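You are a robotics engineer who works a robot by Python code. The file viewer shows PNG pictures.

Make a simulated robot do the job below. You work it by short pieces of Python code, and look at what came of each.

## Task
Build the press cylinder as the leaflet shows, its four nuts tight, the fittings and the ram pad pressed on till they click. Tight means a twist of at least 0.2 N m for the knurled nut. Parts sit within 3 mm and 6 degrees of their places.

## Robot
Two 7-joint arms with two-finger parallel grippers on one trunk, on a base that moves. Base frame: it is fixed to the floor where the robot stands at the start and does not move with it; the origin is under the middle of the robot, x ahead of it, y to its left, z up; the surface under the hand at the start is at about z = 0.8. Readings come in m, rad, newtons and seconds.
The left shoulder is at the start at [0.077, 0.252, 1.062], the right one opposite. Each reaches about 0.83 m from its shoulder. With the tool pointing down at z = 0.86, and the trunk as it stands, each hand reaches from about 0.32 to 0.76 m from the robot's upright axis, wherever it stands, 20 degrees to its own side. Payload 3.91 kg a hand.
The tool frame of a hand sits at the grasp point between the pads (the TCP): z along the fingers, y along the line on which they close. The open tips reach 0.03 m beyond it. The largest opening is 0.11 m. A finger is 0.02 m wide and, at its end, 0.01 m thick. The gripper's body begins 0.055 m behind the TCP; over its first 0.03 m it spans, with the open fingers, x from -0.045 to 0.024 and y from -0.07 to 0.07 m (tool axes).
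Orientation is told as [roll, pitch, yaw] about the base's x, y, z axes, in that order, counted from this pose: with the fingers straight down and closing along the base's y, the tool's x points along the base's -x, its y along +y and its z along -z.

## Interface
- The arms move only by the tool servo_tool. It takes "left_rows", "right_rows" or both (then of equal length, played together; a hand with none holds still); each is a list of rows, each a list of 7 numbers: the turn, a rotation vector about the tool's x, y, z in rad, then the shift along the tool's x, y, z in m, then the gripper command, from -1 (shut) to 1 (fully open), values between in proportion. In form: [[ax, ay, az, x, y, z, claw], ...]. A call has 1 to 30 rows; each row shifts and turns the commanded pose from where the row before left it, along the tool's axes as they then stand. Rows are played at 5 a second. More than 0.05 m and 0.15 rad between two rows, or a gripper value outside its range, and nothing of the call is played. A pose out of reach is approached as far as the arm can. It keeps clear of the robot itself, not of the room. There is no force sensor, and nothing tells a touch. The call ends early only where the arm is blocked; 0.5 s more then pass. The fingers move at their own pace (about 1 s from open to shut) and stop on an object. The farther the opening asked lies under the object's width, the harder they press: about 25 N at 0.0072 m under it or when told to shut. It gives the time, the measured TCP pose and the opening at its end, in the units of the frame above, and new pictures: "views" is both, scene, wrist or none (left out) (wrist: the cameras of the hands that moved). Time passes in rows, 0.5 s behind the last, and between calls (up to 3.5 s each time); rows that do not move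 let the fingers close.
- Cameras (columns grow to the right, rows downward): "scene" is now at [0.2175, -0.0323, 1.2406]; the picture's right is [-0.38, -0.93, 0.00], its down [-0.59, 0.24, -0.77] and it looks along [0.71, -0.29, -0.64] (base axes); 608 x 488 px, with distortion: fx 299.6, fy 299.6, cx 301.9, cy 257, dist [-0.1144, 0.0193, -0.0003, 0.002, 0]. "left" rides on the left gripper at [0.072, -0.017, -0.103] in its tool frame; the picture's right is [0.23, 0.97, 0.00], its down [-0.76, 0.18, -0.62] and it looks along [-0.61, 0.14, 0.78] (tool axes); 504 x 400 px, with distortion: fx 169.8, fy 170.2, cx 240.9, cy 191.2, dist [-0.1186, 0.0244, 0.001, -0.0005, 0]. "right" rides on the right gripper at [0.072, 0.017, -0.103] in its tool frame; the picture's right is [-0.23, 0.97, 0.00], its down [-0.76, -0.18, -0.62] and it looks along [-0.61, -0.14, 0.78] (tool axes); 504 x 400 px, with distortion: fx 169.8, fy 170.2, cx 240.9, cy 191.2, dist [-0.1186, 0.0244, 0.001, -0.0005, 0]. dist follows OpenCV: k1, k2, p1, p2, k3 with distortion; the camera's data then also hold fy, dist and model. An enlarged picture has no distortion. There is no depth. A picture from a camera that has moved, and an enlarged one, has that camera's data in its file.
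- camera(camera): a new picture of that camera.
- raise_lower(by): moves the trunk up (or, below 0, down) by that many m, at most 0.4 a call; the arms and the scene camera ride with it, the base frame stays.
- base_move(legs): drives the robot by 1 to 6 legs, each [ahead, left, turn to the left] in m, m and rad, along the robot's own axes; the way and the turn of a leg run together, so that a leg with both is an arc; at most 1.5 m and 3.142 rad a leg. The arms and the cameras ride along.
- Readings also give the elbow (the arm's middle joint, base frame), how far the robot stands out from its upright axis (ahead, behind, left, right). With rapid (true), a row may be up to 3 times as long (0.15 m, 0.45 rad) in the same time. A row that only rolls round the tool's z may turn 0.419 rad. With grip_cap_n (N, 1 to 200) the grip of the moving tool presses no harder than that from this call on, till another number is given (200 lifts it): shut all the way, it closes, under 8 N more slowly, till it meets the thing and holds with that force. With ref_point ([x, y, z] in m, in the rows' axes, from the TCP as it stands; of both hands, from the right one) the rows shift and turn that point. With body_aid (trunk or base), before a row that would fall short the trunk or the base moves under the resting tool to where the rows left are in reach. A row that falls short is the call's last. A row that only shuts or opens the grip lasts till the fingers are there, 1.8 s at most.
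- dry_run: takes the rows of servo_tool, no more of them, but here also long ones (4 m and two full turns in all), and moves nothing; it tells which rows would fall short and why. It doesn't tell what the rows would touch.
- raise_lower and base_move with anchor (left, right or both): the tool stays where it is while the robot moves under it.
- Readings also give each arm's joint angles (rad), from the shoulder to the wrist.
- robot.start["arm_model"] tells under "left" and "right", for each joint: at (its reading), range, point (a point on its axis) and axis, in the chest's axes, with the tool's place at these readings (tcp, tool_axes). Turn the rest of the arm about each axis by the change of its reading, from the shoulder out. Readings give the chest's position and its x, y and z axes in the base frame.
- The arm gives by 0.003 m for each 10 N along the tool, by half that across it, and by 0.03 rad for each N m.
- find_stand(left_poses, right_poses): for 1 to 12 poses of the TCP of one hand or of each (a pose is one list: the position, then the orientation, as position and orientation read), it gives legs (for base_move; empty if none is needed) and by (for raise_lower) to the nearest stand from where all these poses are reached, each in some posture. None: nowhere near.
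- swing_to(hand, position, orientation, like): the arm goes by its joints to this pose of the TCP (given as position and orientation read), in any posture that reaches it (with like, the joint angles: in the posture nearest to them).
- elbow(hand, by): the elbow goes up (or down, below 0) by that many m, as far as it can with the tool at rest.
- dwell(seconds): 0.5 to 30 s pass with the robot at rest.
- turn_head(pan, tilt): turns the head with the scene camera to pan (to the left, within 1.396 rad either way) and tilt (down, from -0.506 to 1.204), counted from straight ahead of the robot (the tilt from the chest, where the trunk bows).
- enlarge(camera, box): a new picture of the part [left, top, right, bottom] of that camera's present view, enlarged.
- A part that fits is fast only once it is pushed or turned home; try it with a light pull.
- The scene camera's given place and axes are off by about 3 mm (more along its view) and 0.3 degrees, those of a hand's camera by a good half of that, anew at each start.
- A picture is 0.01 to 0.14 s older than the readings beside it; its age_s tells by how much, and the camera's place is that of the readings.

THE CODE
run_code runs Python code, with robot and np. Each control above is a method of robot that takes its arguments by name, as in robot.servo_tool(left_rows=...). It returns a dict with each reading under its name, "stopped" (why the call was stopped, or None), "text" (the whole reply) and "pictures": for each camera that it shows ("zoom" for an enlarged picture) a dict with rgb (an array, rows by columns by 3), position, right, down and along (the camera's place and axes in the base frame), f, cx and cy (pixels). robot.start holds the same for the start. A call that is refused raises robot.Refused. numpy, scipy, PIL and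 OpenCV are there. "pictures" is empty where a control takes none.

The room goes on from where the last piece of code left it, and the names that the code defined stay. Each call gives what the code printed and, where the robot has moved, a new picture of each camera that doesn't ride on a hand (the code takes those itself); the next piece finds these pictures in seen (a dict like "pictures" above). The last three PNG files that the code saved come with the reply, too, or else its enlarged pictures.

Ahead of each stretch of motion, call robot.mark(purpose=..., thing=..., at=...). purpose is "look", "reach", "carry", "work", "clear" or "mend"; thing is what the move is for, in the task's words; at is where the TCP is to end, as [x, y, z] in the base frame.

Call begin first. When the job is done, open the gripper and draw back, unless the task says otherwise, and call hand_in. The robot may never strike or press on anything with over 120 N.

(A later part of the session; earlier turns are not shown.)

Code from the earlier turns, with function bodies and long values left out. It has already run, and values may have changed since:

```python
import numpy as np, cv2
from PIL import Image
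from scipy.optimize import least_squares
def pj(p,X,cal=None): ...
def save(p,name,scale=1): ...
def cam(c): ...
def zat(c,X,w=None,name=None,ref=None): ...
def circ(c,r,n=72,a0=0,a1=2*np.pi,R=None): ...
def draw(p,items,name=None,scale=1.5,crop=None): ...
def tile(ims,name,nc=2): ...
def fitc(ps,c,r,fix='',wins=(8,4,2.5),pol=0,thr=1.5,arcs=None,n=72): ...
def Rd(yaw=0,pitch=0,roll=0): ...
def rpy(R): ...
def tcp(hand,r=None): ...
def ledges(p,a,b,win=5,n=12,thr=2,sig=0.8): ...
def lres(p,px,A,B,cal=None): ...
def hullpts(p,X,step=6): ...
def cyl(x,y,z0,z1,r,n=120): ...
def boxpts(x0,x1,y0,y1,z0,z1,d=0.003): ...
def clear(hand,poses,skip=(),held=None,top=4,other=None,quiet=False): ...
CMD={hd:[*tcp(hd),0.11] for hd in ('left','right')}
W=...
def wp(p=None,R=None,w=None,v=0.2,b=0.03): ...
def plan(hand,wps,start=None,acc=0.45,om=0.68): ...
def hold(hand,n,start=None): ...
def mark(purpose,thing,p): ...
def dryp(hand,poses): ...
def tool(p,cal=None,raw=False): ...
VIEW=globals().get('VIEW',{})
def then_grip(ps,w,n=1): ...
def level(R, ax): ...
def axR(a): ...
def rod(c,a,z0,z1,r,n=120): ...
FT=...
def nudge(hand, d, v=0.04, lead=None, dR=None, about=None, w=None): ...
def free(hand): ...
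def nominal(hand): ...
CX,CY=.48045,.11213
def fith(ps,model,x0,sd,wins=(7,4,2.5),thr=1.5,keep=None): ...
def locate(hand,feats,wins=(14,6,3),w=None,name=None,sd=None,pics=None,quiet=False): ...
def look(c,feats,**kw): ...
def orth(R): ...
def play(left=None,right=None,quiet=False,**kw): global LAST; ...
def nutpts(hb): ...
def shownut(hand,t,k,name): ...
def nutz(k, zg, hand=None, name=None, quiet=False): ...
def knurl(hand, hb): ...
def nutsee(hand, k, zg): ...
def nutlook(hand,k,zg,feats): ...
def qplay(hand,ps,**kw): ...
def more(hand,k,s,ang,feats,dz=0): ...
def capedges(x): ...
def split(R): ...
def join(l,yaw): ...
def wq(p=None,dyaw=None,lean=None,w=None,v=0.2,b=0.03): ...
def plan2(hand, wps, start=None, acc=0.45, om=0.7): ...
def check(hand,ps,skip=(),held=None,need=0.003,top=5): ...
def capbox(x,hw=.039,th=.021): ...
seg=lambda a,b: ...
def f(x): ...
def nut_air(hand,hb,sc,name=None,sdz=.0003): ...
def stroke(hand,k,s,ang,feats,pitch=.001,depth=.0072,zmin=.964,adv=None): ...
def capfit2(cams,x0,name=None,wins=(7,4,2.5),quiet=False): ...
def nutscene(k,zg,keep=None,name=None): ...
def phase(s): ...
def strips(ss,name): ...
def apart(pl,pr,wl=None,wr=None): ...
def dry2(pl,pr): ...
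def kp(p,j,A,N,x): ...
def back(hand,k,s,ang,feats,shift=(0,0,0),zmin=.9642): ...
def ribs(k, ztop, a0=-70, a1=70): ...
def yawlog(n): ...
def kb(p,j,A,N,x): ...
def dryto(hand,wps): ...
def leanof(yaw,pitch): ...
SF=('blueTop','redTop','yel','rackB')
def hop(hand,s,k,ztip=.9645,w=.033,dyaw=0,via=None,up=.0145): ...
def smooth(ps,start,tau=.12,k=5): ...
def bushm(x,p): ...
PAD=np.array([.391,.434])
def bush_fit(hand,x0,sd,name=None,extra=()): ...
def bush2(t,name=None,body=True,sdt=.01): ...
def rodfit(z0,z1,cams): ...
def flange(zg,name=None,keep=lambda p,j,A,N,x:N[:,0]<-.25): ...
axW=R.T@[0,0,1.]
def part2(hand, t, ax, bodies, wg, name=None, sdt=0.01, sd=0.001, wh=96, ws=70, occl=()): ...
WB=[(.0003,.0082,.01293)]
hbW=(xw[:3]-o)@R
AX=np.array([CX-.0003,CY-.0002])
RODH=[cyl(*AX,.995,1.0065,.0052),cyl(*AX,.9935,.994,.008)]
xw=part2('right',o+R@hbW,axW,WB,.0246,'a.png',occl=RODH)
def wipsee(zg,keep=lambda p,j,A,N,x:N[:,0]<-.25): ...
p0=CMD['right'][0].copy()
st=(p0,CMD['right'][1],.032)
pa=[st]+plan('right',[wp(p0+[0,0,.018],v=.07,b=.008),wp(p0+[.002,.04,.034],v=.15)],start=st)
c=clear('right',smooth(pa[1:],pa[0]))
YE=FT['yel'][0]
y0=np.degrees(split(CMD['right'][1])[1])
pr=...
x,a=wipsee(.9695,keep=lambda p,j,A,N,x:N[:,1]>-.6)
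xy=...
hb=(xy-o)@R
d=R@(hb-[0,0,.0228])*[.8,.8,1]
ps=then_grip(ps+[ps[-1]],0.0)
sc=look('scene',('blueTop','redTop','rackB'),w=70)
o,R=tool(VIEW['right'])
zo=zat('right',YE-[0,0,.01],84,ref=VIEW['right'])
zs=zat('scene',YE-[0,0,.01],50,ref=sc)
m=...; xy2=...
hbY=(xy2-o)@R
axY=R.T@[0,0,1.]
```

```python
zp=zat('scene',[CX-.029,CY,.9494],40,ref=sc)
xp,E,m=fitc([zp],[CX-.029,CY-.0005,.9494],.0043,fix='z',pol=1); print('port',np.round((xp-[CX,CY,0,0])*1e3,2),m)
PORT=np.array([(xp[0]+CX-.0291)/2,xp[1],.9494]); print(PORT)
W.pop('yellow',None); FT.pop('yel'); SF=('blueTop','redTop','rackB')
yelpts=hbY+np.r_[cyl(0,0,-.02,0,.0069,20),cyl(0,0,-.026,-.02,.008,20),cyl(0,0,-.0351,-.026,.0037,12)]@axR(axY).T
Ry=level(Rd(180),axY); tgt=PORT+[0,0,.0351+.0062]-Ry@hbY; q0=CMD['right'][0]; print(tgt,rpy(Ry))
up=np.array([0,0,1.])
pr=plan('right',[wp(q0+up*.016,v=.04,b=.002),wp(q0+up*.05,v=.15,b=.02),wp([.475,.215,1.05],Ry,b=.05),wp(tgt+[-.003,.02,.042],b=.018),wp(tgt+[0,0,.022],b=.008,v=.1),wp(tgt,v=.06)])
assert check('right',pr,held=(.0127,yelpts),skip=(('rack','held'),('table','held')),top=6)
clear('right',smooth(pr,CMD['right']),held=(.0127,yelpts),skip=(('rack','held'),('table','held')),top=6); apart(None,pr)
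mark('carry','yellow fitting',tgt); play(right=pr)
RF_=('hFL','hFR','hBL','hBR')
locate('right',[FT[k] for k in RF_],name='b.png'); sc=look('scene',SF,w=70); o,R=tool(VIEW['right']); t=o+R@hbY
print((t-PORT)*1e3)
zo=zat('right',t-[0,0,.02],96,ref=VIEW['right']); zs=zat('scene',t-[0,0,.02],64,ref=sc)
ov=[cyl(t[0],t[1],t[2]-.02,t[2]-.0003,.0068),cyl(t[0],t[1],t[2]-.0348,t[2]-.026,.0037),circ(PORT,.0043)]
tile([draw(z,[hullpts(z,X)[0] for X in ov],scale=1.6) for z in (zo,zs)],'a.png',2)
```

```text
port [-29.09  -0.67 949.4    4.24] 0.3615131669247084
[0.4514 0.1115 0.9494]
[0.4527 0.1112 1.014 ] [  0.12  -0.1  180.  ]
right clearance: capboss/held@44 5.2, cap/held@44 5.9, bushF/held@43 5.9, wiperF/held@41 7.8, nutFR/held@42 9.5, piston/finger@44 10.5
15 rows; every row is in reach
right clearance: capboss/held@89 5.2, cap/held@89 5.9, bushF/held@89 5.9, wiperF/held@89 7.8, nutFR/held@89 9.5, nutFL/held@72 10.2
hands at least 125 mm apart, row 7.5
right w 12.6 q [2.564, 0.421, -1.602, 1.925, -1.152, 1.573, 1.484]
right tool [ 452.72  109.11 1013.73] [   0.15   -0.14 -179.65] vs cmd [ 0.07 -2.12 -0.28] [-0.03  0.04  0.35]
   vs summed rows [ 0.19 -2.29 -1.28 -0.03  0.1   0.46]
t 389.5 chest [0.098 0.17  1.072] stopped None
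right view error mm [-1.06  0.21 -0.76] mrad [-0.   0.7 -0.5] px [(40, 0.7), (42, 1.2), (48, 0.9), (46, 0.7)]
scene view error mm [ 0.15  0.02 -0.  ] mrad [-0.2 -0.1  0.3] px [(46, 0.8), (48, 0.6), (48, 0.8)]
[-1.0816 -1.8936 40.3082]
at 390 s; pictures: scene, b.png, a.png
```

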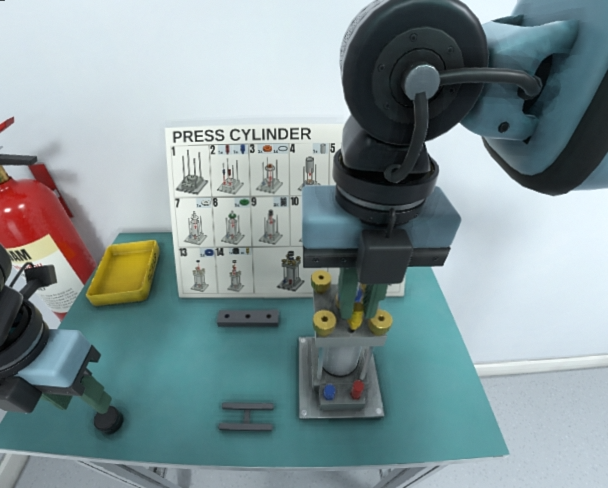

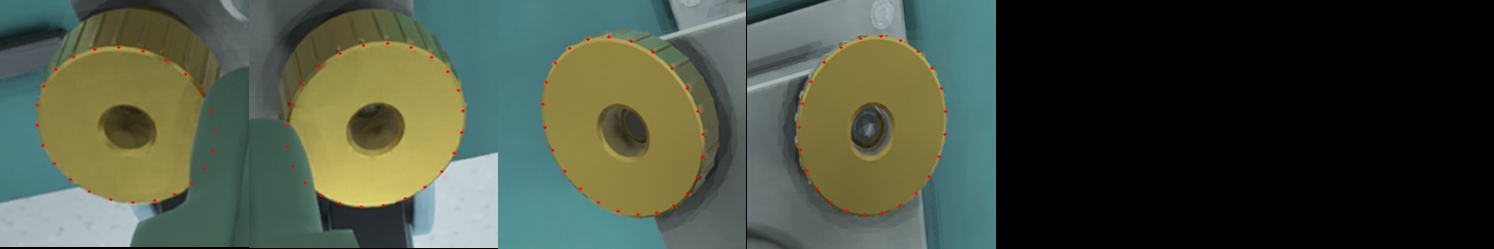

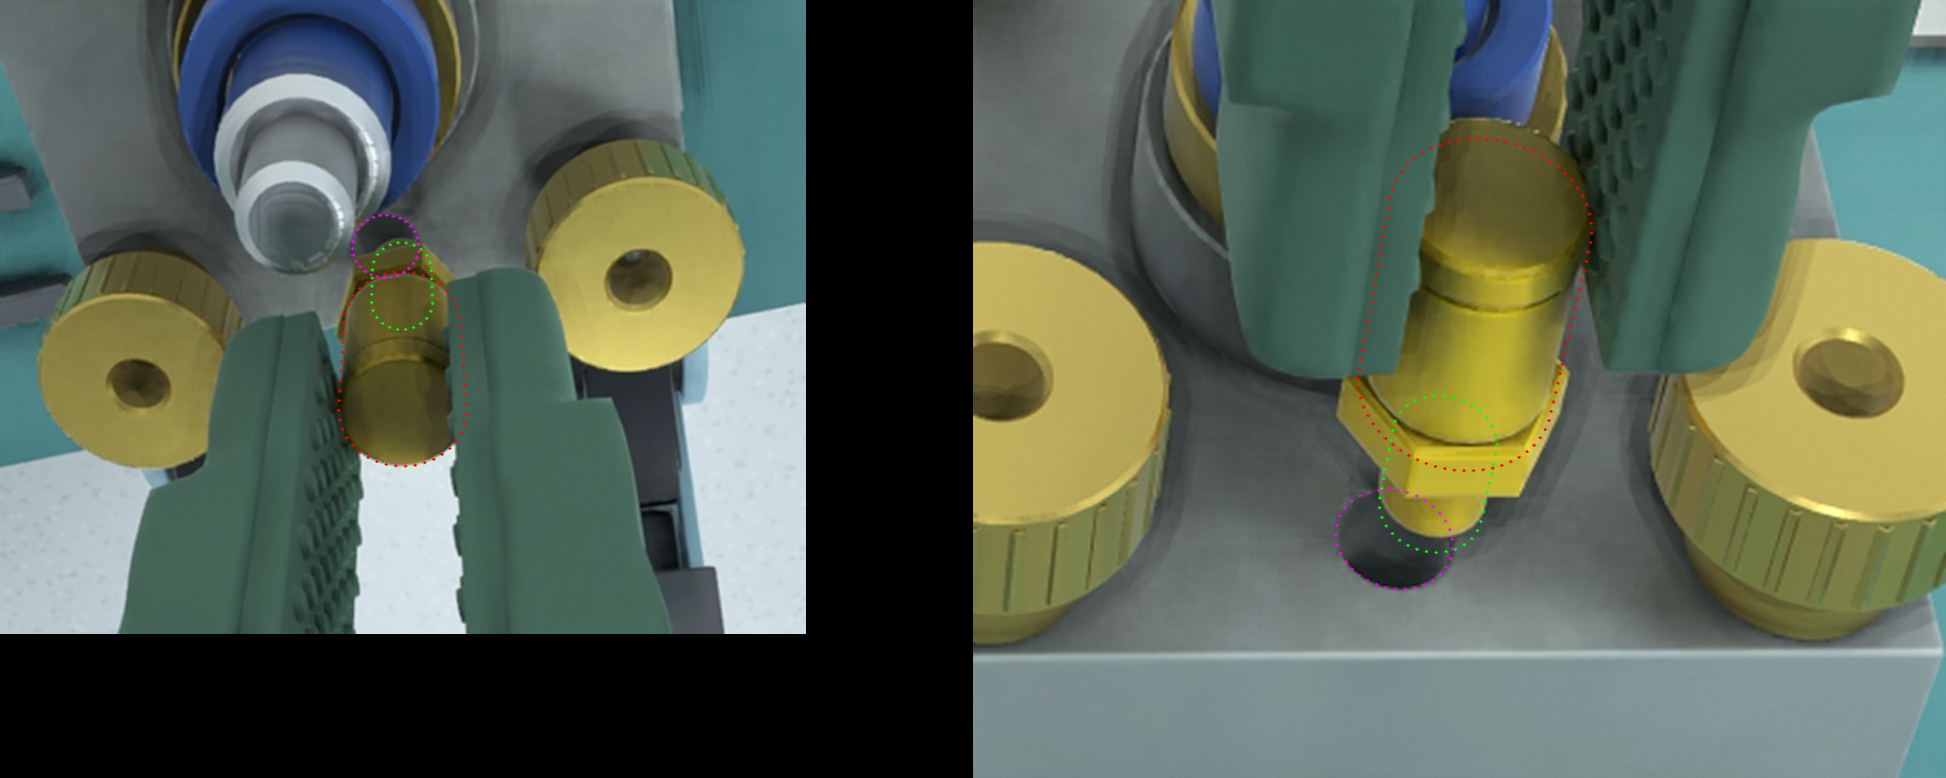

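```python
def yelfit(t,name=None,stem=True,sdt=.004):
    zo=zat('right',t-[0,0,.012],84,ref=VIEW['right']); zs=zat('scene',t-[0,0,.017],56,ref=VIEW['scene']); o,R=tool(VIEW['right'])
    def mod(x,p):
        a=[x[3],x[4],1]; return [rod(x[:3],a,-.018,-.0003,.00682)]+([rod(x[:3],a,-.0346,-.026,.0037)] if stem and p['cam']=='scene' else [])
    fing=[o+(boxpts(-.0108,.0108,0,.011,.0305,-.02,.004)+[0,.0057,0])*[1,s_,1]@R.T for s_ in (1,-1)]
    def kp(p,j,A,N,x):
        up=pj(p,x[:3])-pj(p,x[:3]-[0,0,.01]); up/=np.linalg.norm(up); k=(N@up>-.1) if j==0 else np.ones(len(A),bool)
        for X in fing+([rod(x[:3],[0,0,1],-.0265,0,.0075)] if j else []):
            Hh=hullpts(p,X)[0].astype(np.float32); k&=np.array([cv2.pointPolygonTest(Hh,(float(a[0]),float(a[1])),True)<-3 for a in A])
        return k
    a=R@axY; x,D,m=fith([zo,zs],mod,np.r_[t,a[:2]],[.0015,.0015,.0015,sdt,sdt],wins=(14,7,3,2),keep=kp)
    tip=x[:3]-np.r_[x[3:],1]*.0351
    print('top-port',np.round((x[:3]-PORT)*1e3,2),'stem tip-port',np.round((tip-PORT)*1e3,2),'tilt deg',np.round(np.degrees(x[3:]),2),'in hand',np.round((x[:3]-o)@R*1e3,2),'px',round(m,2))
    if name: tile([draw(z,[hullpts(z,X)[0] for X in mod(x,z)]+[e for p,j,e,n in D if p is z and len(e)]+[circ(x[:3]-[0,0,.0003],.0068,40),circ(PORT,.0043,30)],scale=1.6) for z in (zo,zs)],name,2)
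    return x,tip
xy,tip=yelfit(t+[.0007,0,.0013],'a.png')
xy_,tip_=yelfit(xy[:3],sdt=.02)
zp2=zat('right',PORT,84,ref=VIEW['right']); xp2,E,m=fitc([zp2],PORT,.0043,fix='zr',pol=1,arcs=[(-1.7,1.7)]); print('port by hand camera',(xp2[:3]-PORT)*1e3,m)
```

```text
top-port [-0.41 -2.01 41.04] stem tip-port [-0.47 -2.03  5.94] tilt deg [0.1  0.04] in hand [-0.59 -0.15 22.58] px 0.35
top-port [-0.04 -1.7  41.44] stem tip-port [-0.66 -1.91  6.34] tilt deg [1.01 0.34] in hand [-0.22 -0.46 22.18] px 0.27
port by hand camera [0.1582 0.12   0.    ] 0.4044870427229641
at 390 s; pictures: a.png
```

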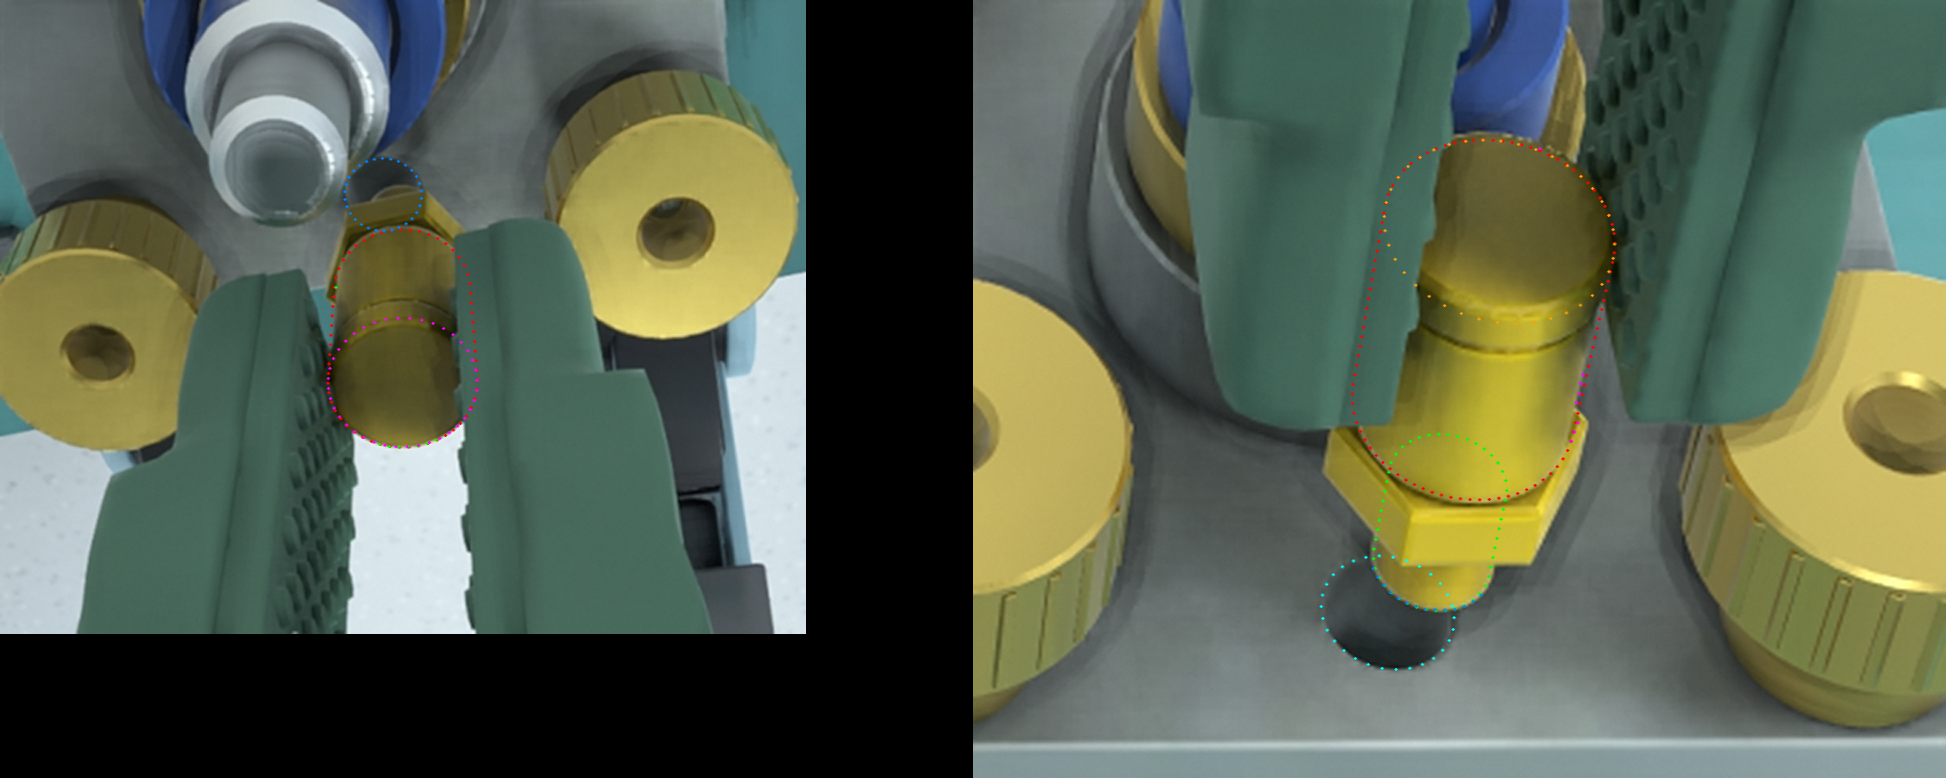

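```python
xy=(xy+xy_)/2; tip=(tip+tip_)/2; o,R=tool(VIEW['right']); hbY=(xy[:3]-o)@R
e=tip-PORT; d=np.array([-e[0],-e[1]*.85,-e[2]+.0015])
mark('carry','yellow fitting',o+[-e[0],-e[1],-e[2]-.0091])
play(right=nudge('right',d,v=.02,lead=.5))
locate('right',[FT[k] for k in RF_]); sc=look('scene',SF,w=70); o,R=tool(VIEW['right'])
xy,tip=yelfit(o+R@hbY,'a.png',sdt=.008)
```

```text
right w 12.6 q [2.557, 0.414, -1.609, 1.925, -1.162, 1.566, 1.485]
right tool [ 453.49  112.11 1008.78] [   0.05   -0.08 -179.64] vs cmd [ 0.28 -0.8  -0.59] [ 0.07 -0.02  0.36]
   vs summed rows [ 0.39 -0.96 -1.59  0.07  0.04  0.48]
t 390.3 chest [0.098 0.17  1.072] stopped None
right view error mm [-0.68 -0.49 -0.41] mrad [-0.4  0.5 -0.7] px [(30, 0.5), (48, 1.6), (47, 1.0), (46, 0.5)]
scene view error mm [ 0.11  0.   -0.01] mrad [-0.2  0.   0.2] px [(46, 0.8), (48, 0.5), (48, 0.8)]
top-port [ 1.    0.52 36.68] stem tip-port [0.85 0.48 1.58] tilt deg [0.24 0.06] in hand [-0.37 -0.39 22.32] px 0.35
at 390 s; pictures: scene, a.png
```

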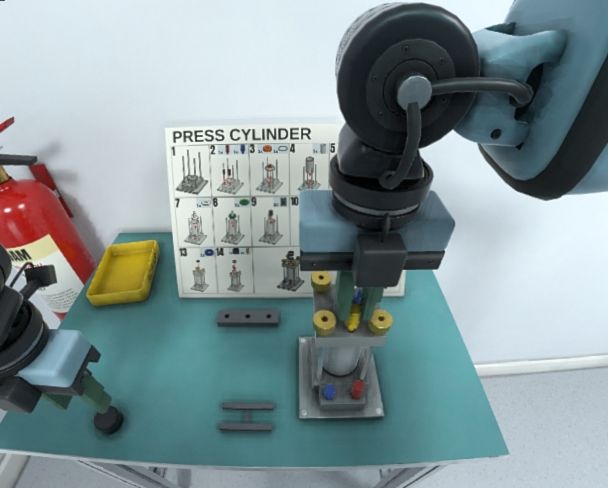

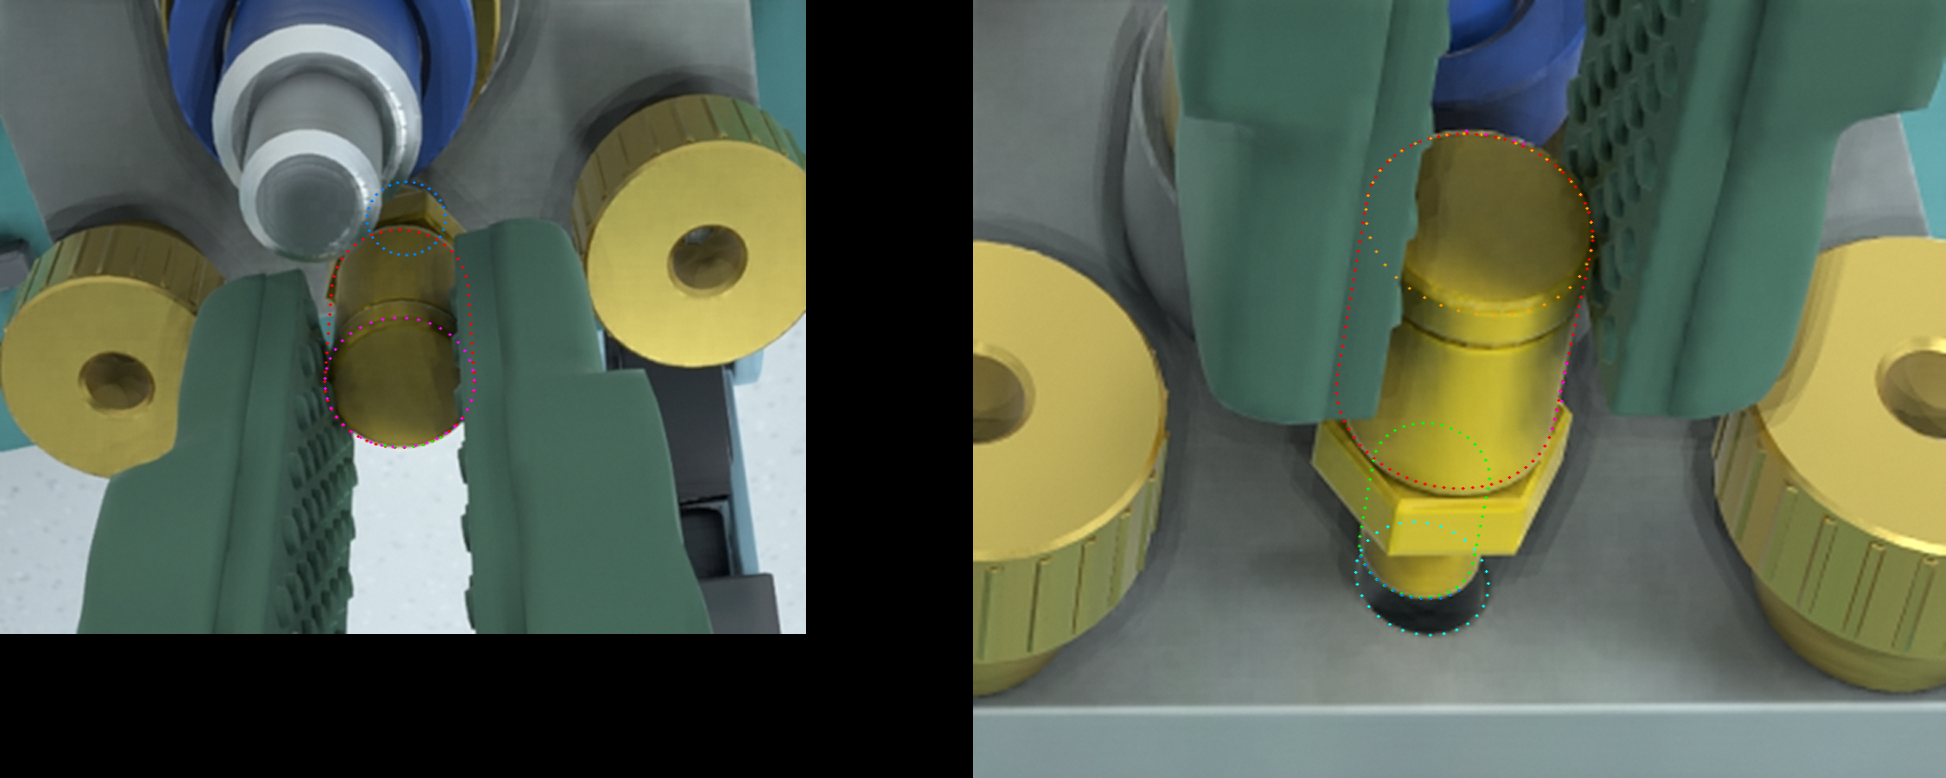

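```python
hbY=(xy[:3]-o)@R; d=np.array([-.00055,-.0003,-.0058])
play(right=nudge('right',d,v=.012,lead=.2))
locate('right',[FT[k] for k in RF_]); sc=look('scene',SF,w=70); o,R=tool(VIEW['right'])
xy,tip=yelfit(o+R@hbY,'a.png',sdt=.008,stem=False)
```

```text
right w 12.6 q [2.545, 0.415, -1.616, 1.937, -1.176, 1.553, 1.494]
right tool [ 453.51  110.57 1001.14] [   0.21    0.   -179.66] vs cmd [ 0.85 -2.04 -2.44] [-0.09 -0.1   0.34]
   vs summed rows [ 0.95 -2.2  -3.43 -0.09 -0.04  0.46]
t 391.3 chest [0.098 0.17  1.072] stopped None
right view error mm [-1.68  0.93 -0.42] mrad [ 0.6  1.2 -0.7] px [(30, 0.6), (47, 1.6), (47, 0.8), (47, 0.7)]
scene view error mm [ 0.14 -0.02  0.  ] mrad [-0.3 -0.   0.3] px [(47, 0.9), (48, 0.4), (48, 0.8)]
top-port [ 1.07  0.13 28.36] stem tip-port [ 1.1   0.1  -6.74] tilt deg [-0.04  0.06] in hand [ 0.73 -0.04 23.06] px 0.33
at 393 s; pictures: scene, a.png
```

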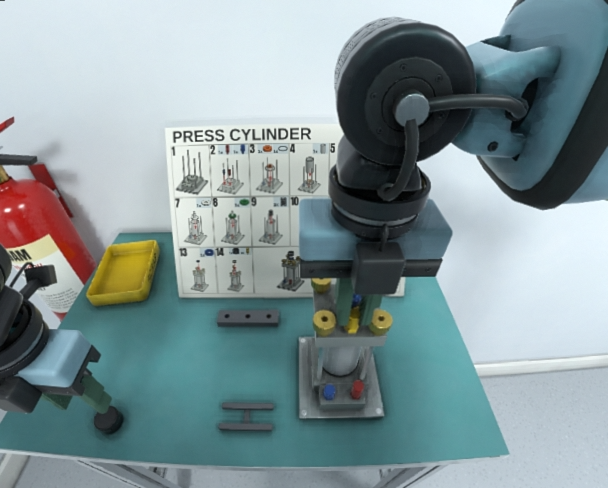

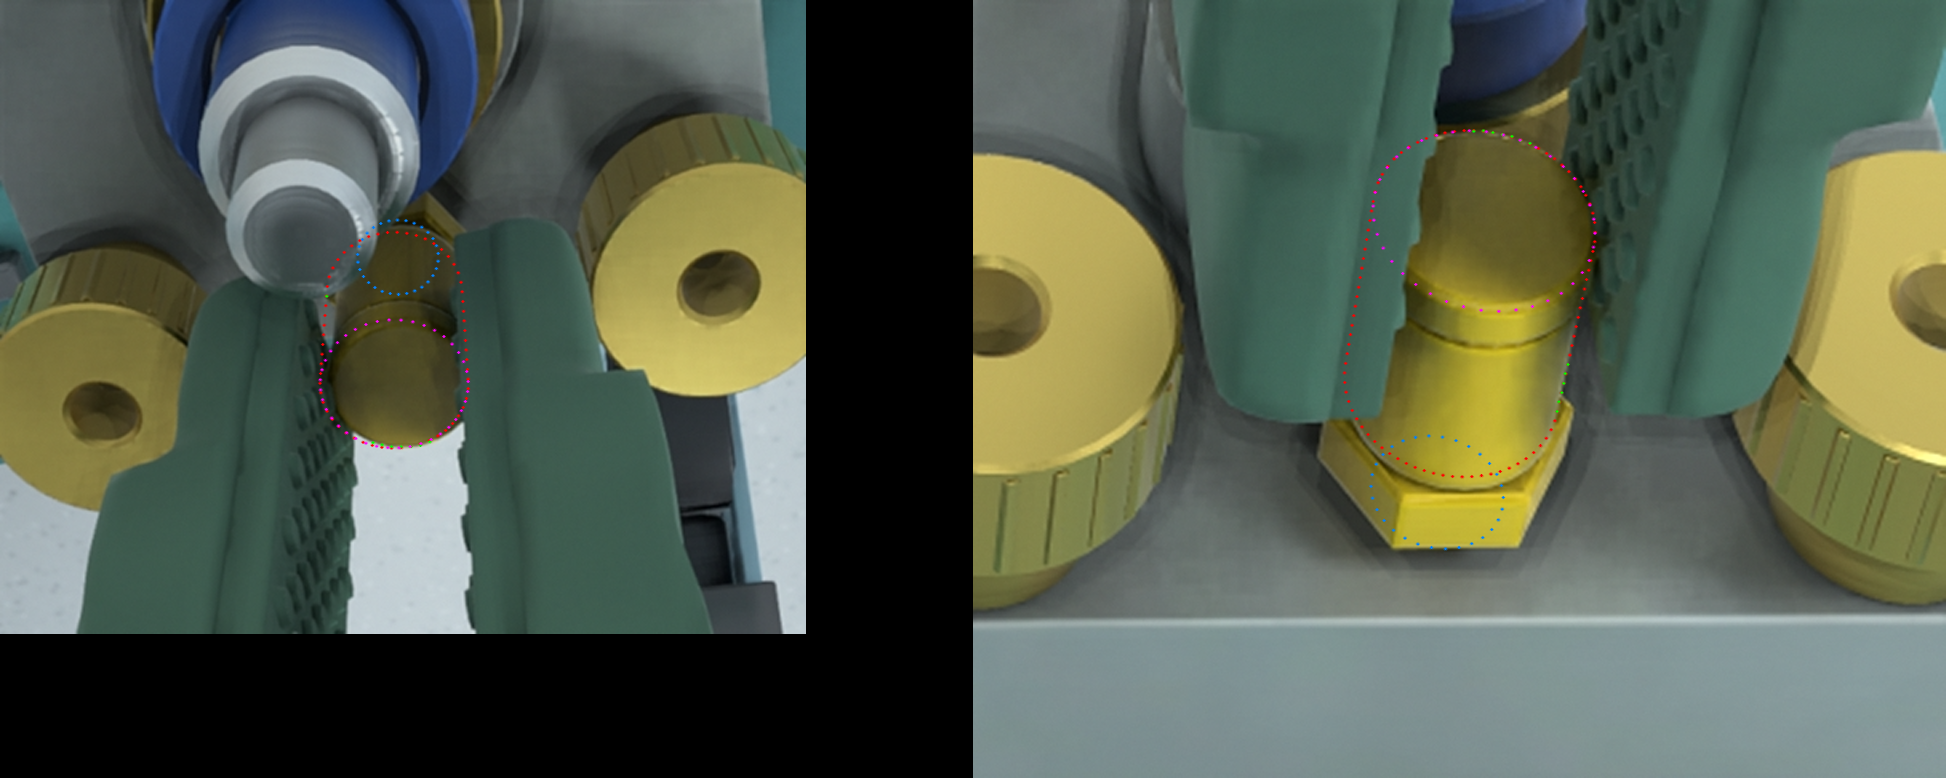

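```python
def yeltop(zg,name=None):
    # the fitting stands on the port's axis: its height from the scene camera, by the near rim of its top and by the hex's lower edge
    zs=zat('scene',PORT+[0,0,.014],48,ref=VIEW['scene']); x,E,m=fitc([zs],[*PORT[:2],zg-.0003],.0068,fix='xr',wins=(12,6,3),arcs=[(2.9,4.9)])
    hx=lambda z:np.array([[PORT[0]-.007,PORT[1]+s_*.0036,z] for s_ in (1,-1)])
    e=ledges(zs,*hx(zg-.026),12,14,thr=4); r=least_squares(lambda z:lres(zs,e,*hx(z[0])),[zg-.026],x_scale=1e-3,loss='cauchy')
    print('top over cap',round((x[2]+.0003-PORT[2])*1e3,2),'v',round((x[1]-PORT[1])*1e3,2),'px',round(m,2),'hex edge over cap',round((r.x[0]-PORT[2])*1e3,2))
    return draw(zs,[circ(x[:3],.0068,40),np.linspace(*hx(r.x[0]),9),np.linspace(*hx(PORT[2]),9)],scale=1.5)
a=yeltop(PORT[2]+.029); o0=tool(VIEW['right'],raw=True)[0]; Z0=CMD['right'][0][2]
mark('work','yellow fitting',o0+[0,0,-.003])
play(right=nudge('right',[-.0003,0,-.015],v=.015))
sc=look('scene',SF,w=70); b=yeltop(PORT[2]+.026); o1=tool(VIEW['right'],raw=True)[0]
print('hand went',(o1-o0)*1e3,'force about',(.015-(o0[2]-o1[2]))/.0003)
tile([a,b],'a.png',2); save(zat('right',PORT+[0,0,.02],84,ref=VIEW['right']),'b.png',1.6)
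```

```text
top over cap 30.52 v -0.31 px 0.81 hex edge over cap 4.24
right w 12.7 q [2.534, 0.417, -1.621, 1.946, -1.194, 1.545, 1.499]
right tool [453.3  111.18 995.67] [   0.01    0.26 -179.74] vs cmd [ 0.94 -1.43  7.09] [ 0.11 -0.36  0.26]
   vs summed rows [ 1.02 -1.59  6.1   0.12 -0.3   0.37]
t 398.3 chest [0.097 0.171 1.072] stopped None
scene view error mm [ 0.14 -0.   -0.01] mrad [-0.2  0.   0.3] px [(48, 1.0), (48, 0.4), (48, 0.8)]
top over cap 26.71 v 0.34 px 0.64 hex edge over cap 0.7
hand went [-0.2123  0.6116 -5.4699] force about 31.766955822377607
at 400 s; pictures: scene, a.png, b.png
```

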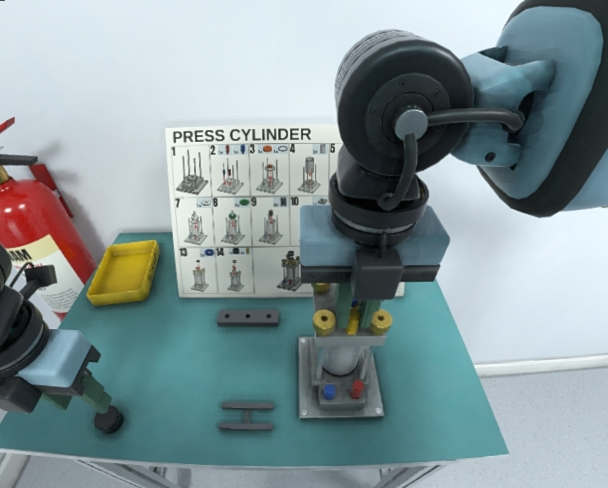

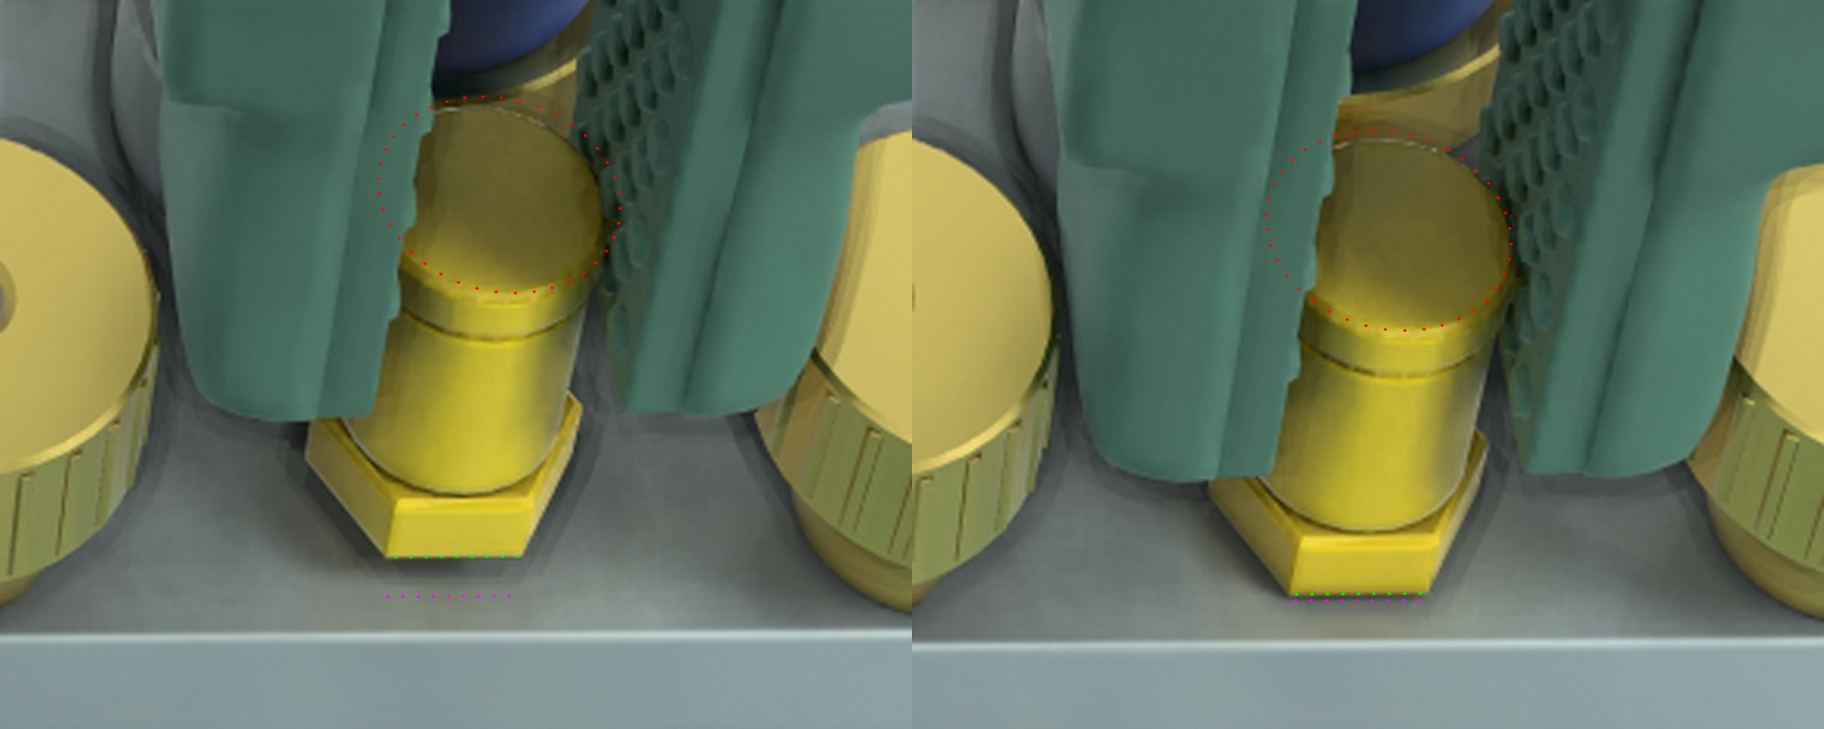

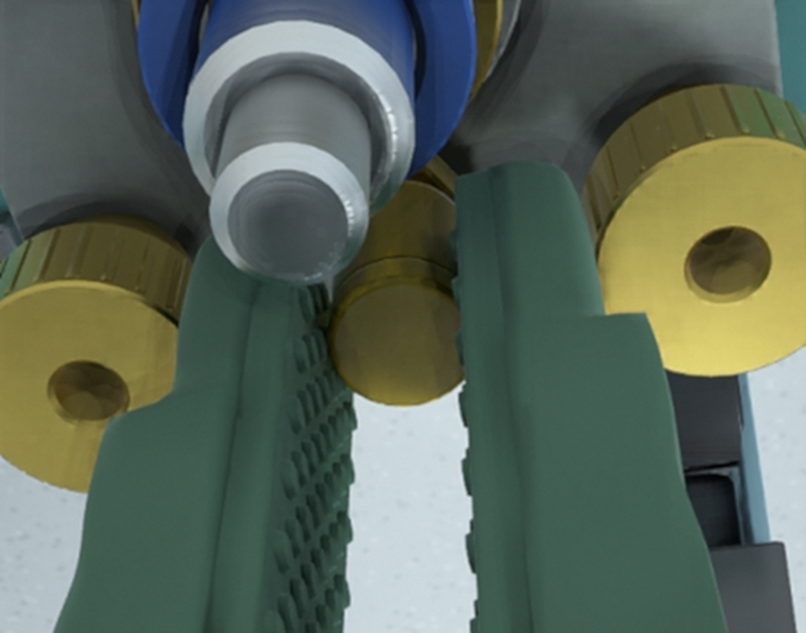

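```python
play(right=nudge('right',[0,0,-.004],v=.02),quiet=True); zr=tcp('right')[0][2]
VIEW['right']=cam('right'); sc=look('scene',SF,w=70); c_=yeltop(PORT[2]+.026); o2=tool(VIEW['right'],raw=True)[0]
print('hand went',(o2-o0)*1e3,'force about',(.019-(o0[2]-o2[2]))/.0003,'at the reading',(.019-(o0[2]-zr))/.0003)
# ease back to no load
back_=.019-(o0[2]-o2[2])
play(right=nudge('right',[0,0,back_-.0005],v=.03))
sc=look('scene',SF,w=70); d_=yeltop(PORT[2]+.026); o3=tool(VIEW['right'],raw=True)[0]; print((o3-o2)*1e3)
tile([c_,d_],'a.png',2)
```

```text
scene view error mm [ 0.17 -0.04 -0.02] mrad [-0.3 -0.   0.3] px [(47, 0.9), (48, 0.4), (48, 0.8)]
top over cap 26.53 v 0.32 px 0.44 hex edge over cap 0.5
hand went [ 0.0433  0.5215 -8.2659] force about 35.780252176440854 at the reading 34.20787805107678
right w 12.4 q [2.529, 0.415, -1.625, 1.95, -1.197, 1.543, 1.503]
right tool [453.09 111.55 991.71] [   0.17   -0.05 -179.76] vs cmd [ 0.73 -1.06 -3.1 ] [-0.05 -0.05  0.24]
   vs summed rows [ 0.82 -1.22 -4.09 -0.05  0.01  0.36]
t 405.9 chest [0.097 0.169 1.071] stopped None
scene view error mm [ 0.1  -0.02 -0.01] mrad [-0.3  0.1  0.3] px [(48, 0.8), (48, 0.5), (48, 0.8)]
top over cap 26.81 v 0.34 px 0.55 hex edge over cap 0.71
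[-0.4663  0.4547 -1.1617]
at 407 s; pictures: scene, a.png
```

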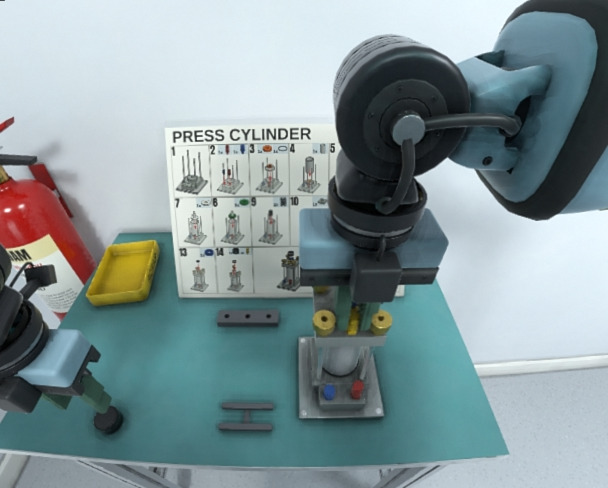

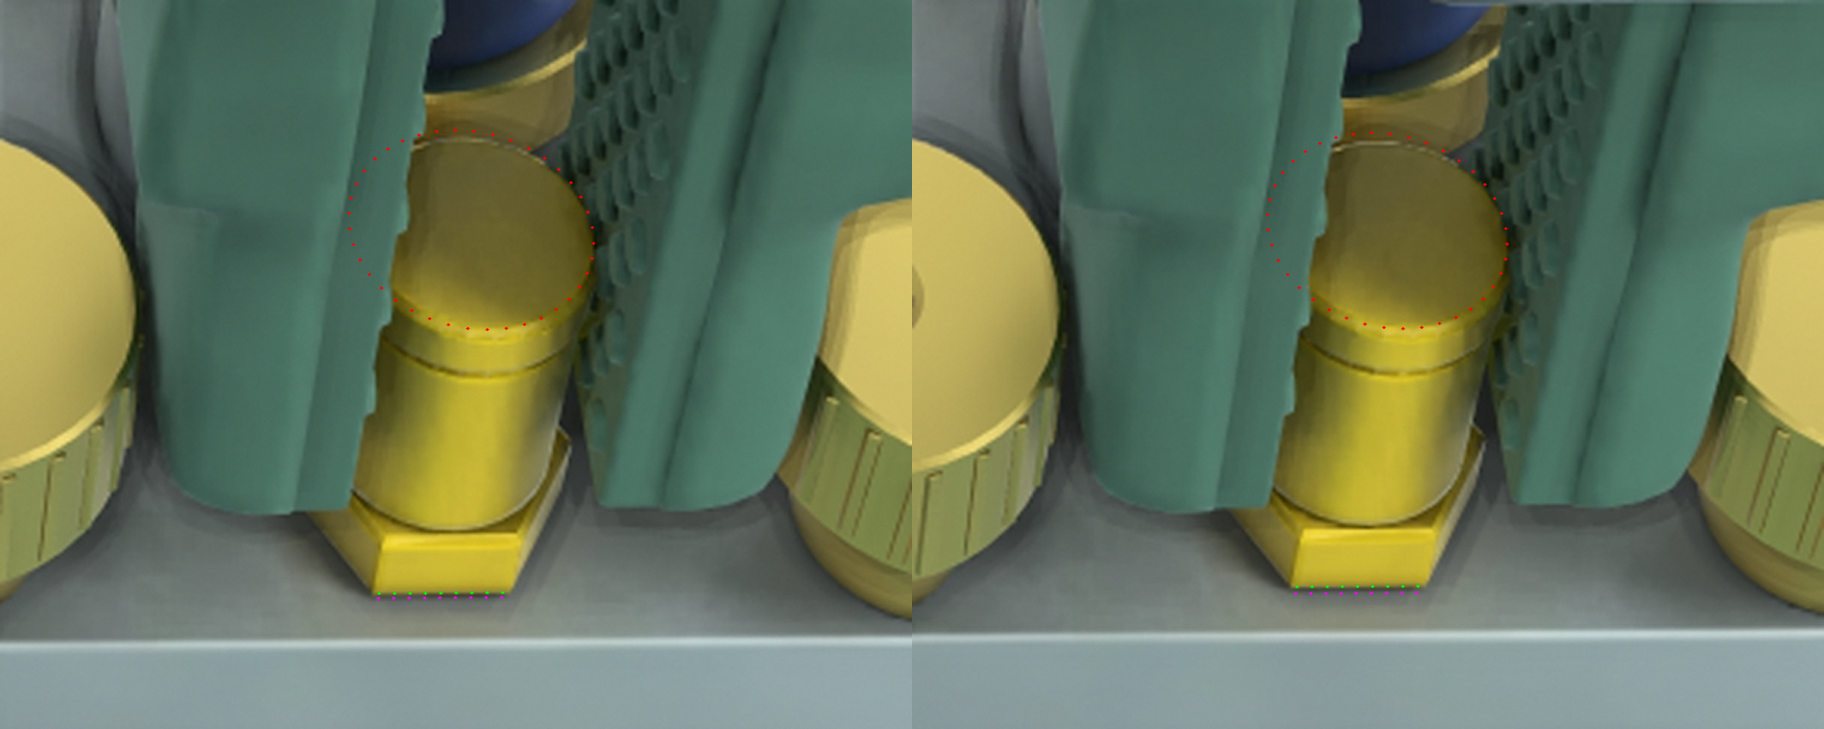

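```python
ims=[]
for nm,P_ in (('blue',np.array([.4262,.13,.8291])),('red',np.array([.4263,.0939,.8291]))):
    zs=zat('scene',P_+[0,0,.01],36,ref=sc); hx=lambda z:np.array([[P_[0]-.007,P_[1]+s_*.003,z] for s_ in (1,-1)])
    e=ledges(zs,*hx(P_[2]),8,14,thr=4); r=least_squares(lambda z:lres(zs,e,*hx(z[0])),[P_[2]],x_scale=1e-3,loss='cauchy'); print(nm,'hex edge over block',round((r.x[0]-P_[2])*1e3,2))
    ims.append(draw(zs,[np.linspace(*hx(r.x[0]),9),np.linspace(*hx(P_[2]),9)],scale=1.2))
tile(ims,'b.png',2)
mark('work','yellow fitting',o3+[0,0,.005])
play(right=hold('right',3),quiet=True,grip_cap_n=1)
play(right=nudge('right',[0,0,.006],v=.012))
sc=look('scene',SF,w=70); e_=yeltop(PORT[2]+.026); o4=tool(VIEW['right'],raw=True)[0]; print('hand rose',(o4-o3)*1e3)
tile([d_,e_],'a.png',2)
```

```text
blue hex edge over block 0.72
red hex edge over block 0.89
right w 13.8 q [2.532, 0.419, -1.614, 1.941, -1.183, 1.55, 1.494]
right tool [452.98 110.56 997.77] [  -0.09   -0.27 -179.72] vs cmd [ 0.61 -2.05 -3.04] [0.21 0.17 0.28]
   vs summed rows [ 0.71 -2.21 -4.03  0.21  0.24  0.39]
t 412.3 chest [0.097 0.169 1.071] stopped None
scene view error mm [ 0.11 -0.01 -0.02] mrad [-0.3  0.   0.2] px [(47, 0.9), (48, 0.6), (48, 0.8)]
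top over cap 26.81 v -0.24 px 0.51 hex edge over cap 0.71
hand rose [-0.1127 -0.9893  6.0579]
at 414 s; pictures: scene, b.png, a.png
```

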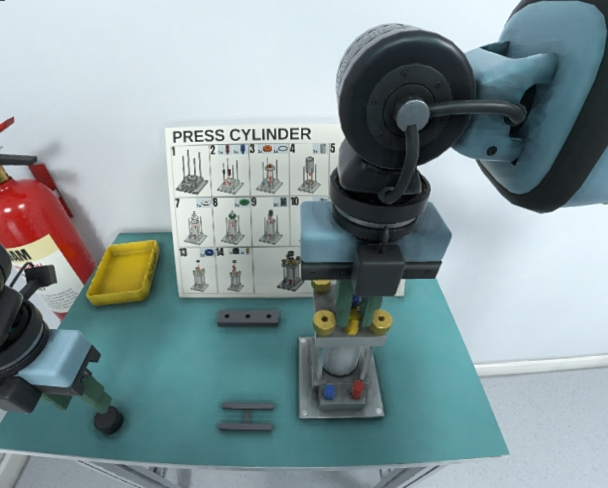

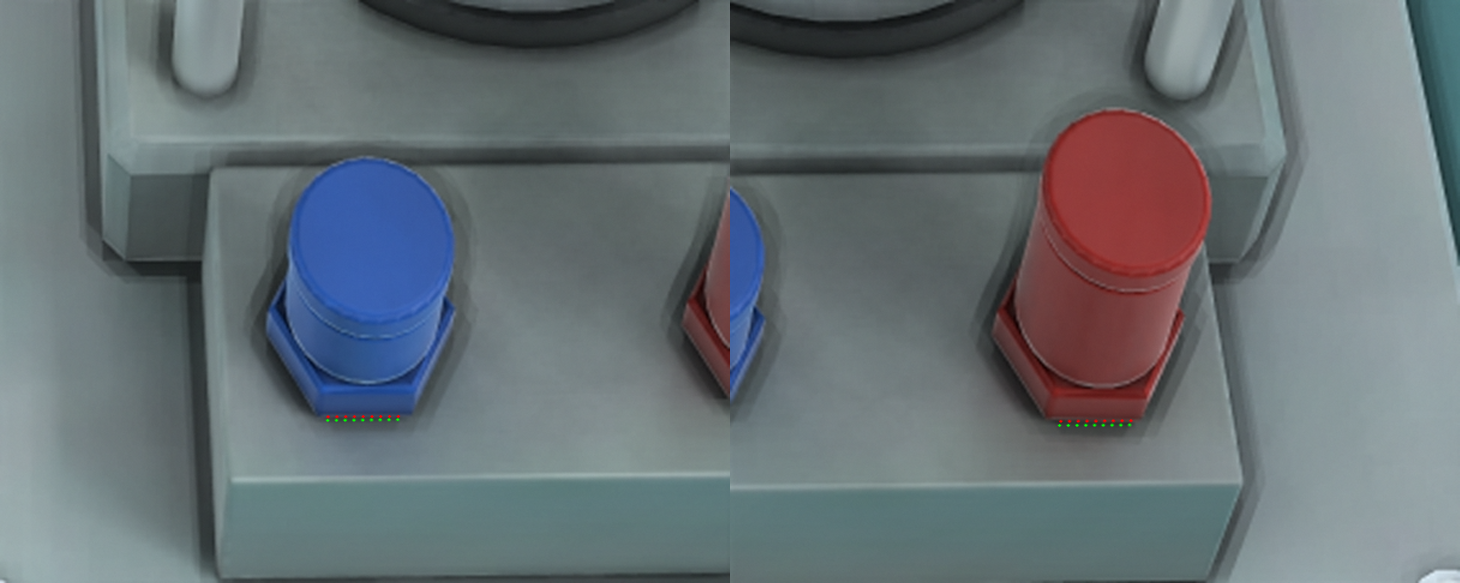

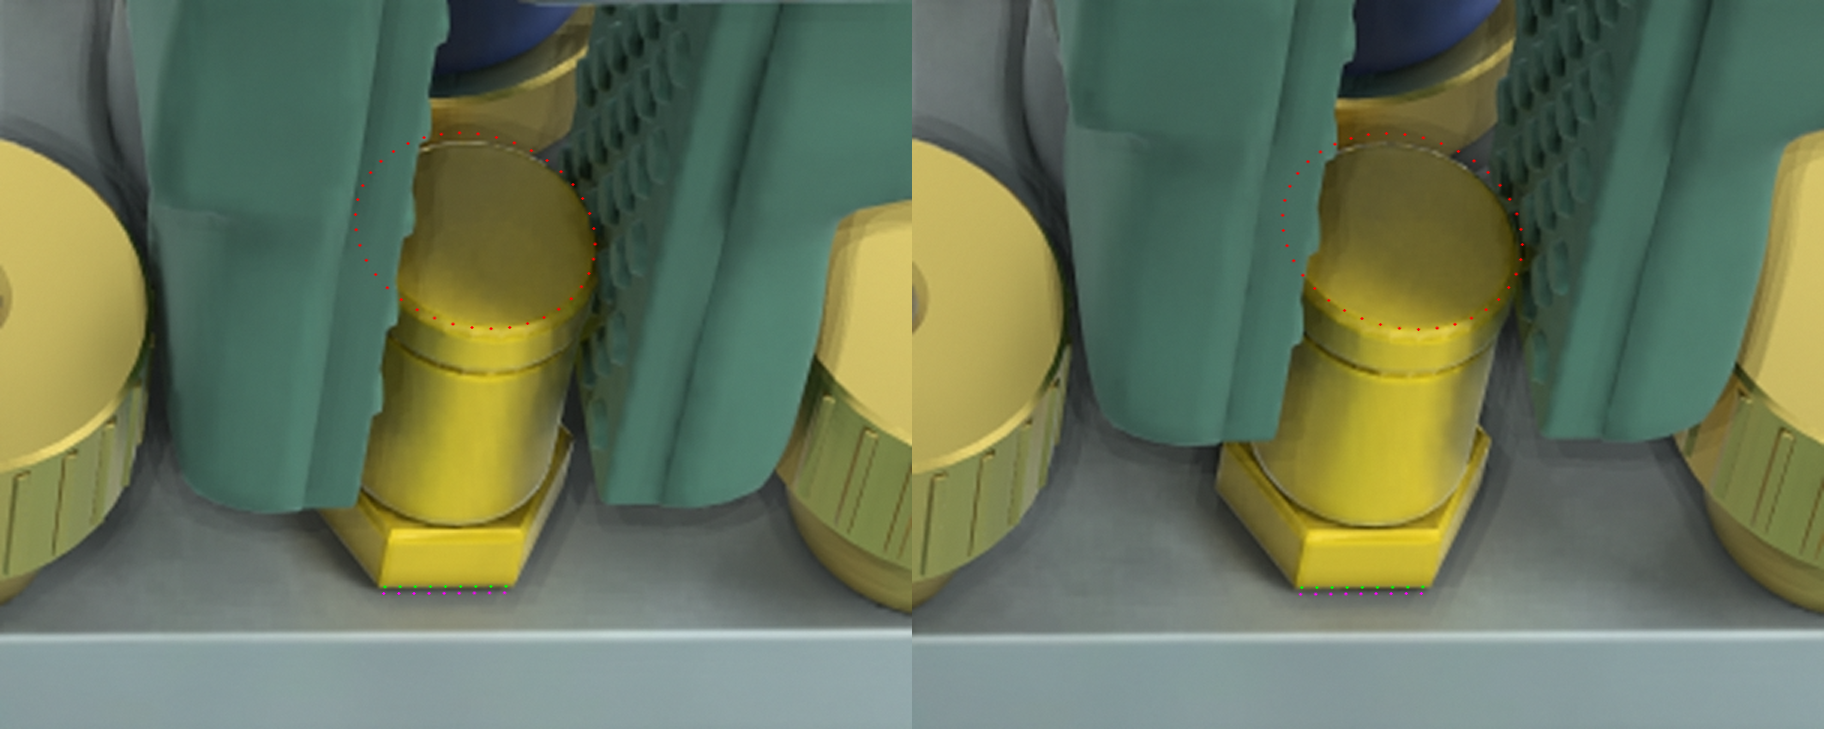

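```python
W['yelF']=('c',*PORT[:2],.9494,.9757,.007)
VIEW['left']=cam('left'); o,R=tool(VIEW['left']); zl=zat('left',[*PAD,.81],100,ref=VIEW['left']); zs=zat('scene',[*PAD,.81],56,ref=sc)
xpd,D,m=fith([zl,zs],lambda x,p:[cyl(x[0],x[1],.8006,x[2]-.0004,x[3])],[*PAD,.8195,.0167],[.002,.002,.001,.0005],wins=(14,7,3,2),keep=lambda p,j,A,N,x:(N[:,1]>-.2) if p['cam']=='scene' else np.ones(len(A),bool)); print(np.round(xpd*1e3,2),m,o,CMD['left'][0])
tile([draw(z,[hullpts(z,cyl(xpd[0],xpd[1],.8006,xpd[2]-.0004,xpd[3]))[0]],scale=1.5) for z in (zl,zs)],'a.png',2)
p0=CMD['right'][0].copy(); R0_=CMD['right'][1]
pa=[(p0+[0,0,.002],R0_,0.0),(p0+[0,0,.0055],R0_,0.0),(p0+[0,0,.0105],R0_,0.0)]
pa+=[(p0+[0,0,.017],R0_,.018),(p0+[-.001,-.002,.027],R0_,.03)]
pa+=[(p0+q,R0_,.04) for q in ([-.004,-.012,.04],[-.008,-.035,.05],[-.012,-.072,.055],[-.016,-.115,.055],[-.02,-.16,.05],[-.024,-.20,.045],[-.027,-.228,.04],[-.028,-.24,.038])]
clear('right',smooth(pa[3:],pa[2])); t=dryp('right',pa); print(t); assert t.startswith('every')
mark('clear','yellow fitting',pa[-1][0]); play(right=pa)
sc=look('scene',SF,w=70); Image.fromarray(yeltop(PORT[2]+.026)).save('b.png'); save(zat('scene',[CX,CY,.965],110,ref=sc),'c.png',1.6)
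```

```text
[390.42 433.39 819.02  16.14] 0.7933608075264829 [0.3912 0.4343 0.8999] [0.391 0.434 0.9  ]
right clearance: yelF/finger@0 6.1, wiperF/finger@0 7.6, nutFL/finger@0 10.1, nutFR/finger@0 10.2
every row is in reach
right w 40.1 q [2.613, 1.134, -1.555, 2.157, -1.141, 1.827, 1.063]
right tool [ 424.9  -128.4  1037.06] [   0.02   -0.29 -179.78] vs cmd [ 0.53 -1.02 -1.74] [0.1  0.19 0.22]
   vs summed rows [ 1.16 -1.24 -2.73  0.11  0.26  0.33]
t 421.2 chest [0.097 0.17  1.071] stopped None
scene view error mm [ 0.07 -0.01  0.  ] mrad [-0.2  0.   0.2] px [(47, 0.8), (48, 0.6), (48, 0.9)]
top over cap 25.73 v -0.3 px 0.49 hex edge over cap 0.84
at 421 s; pictures: scene, a.png, b.png, c.png
```

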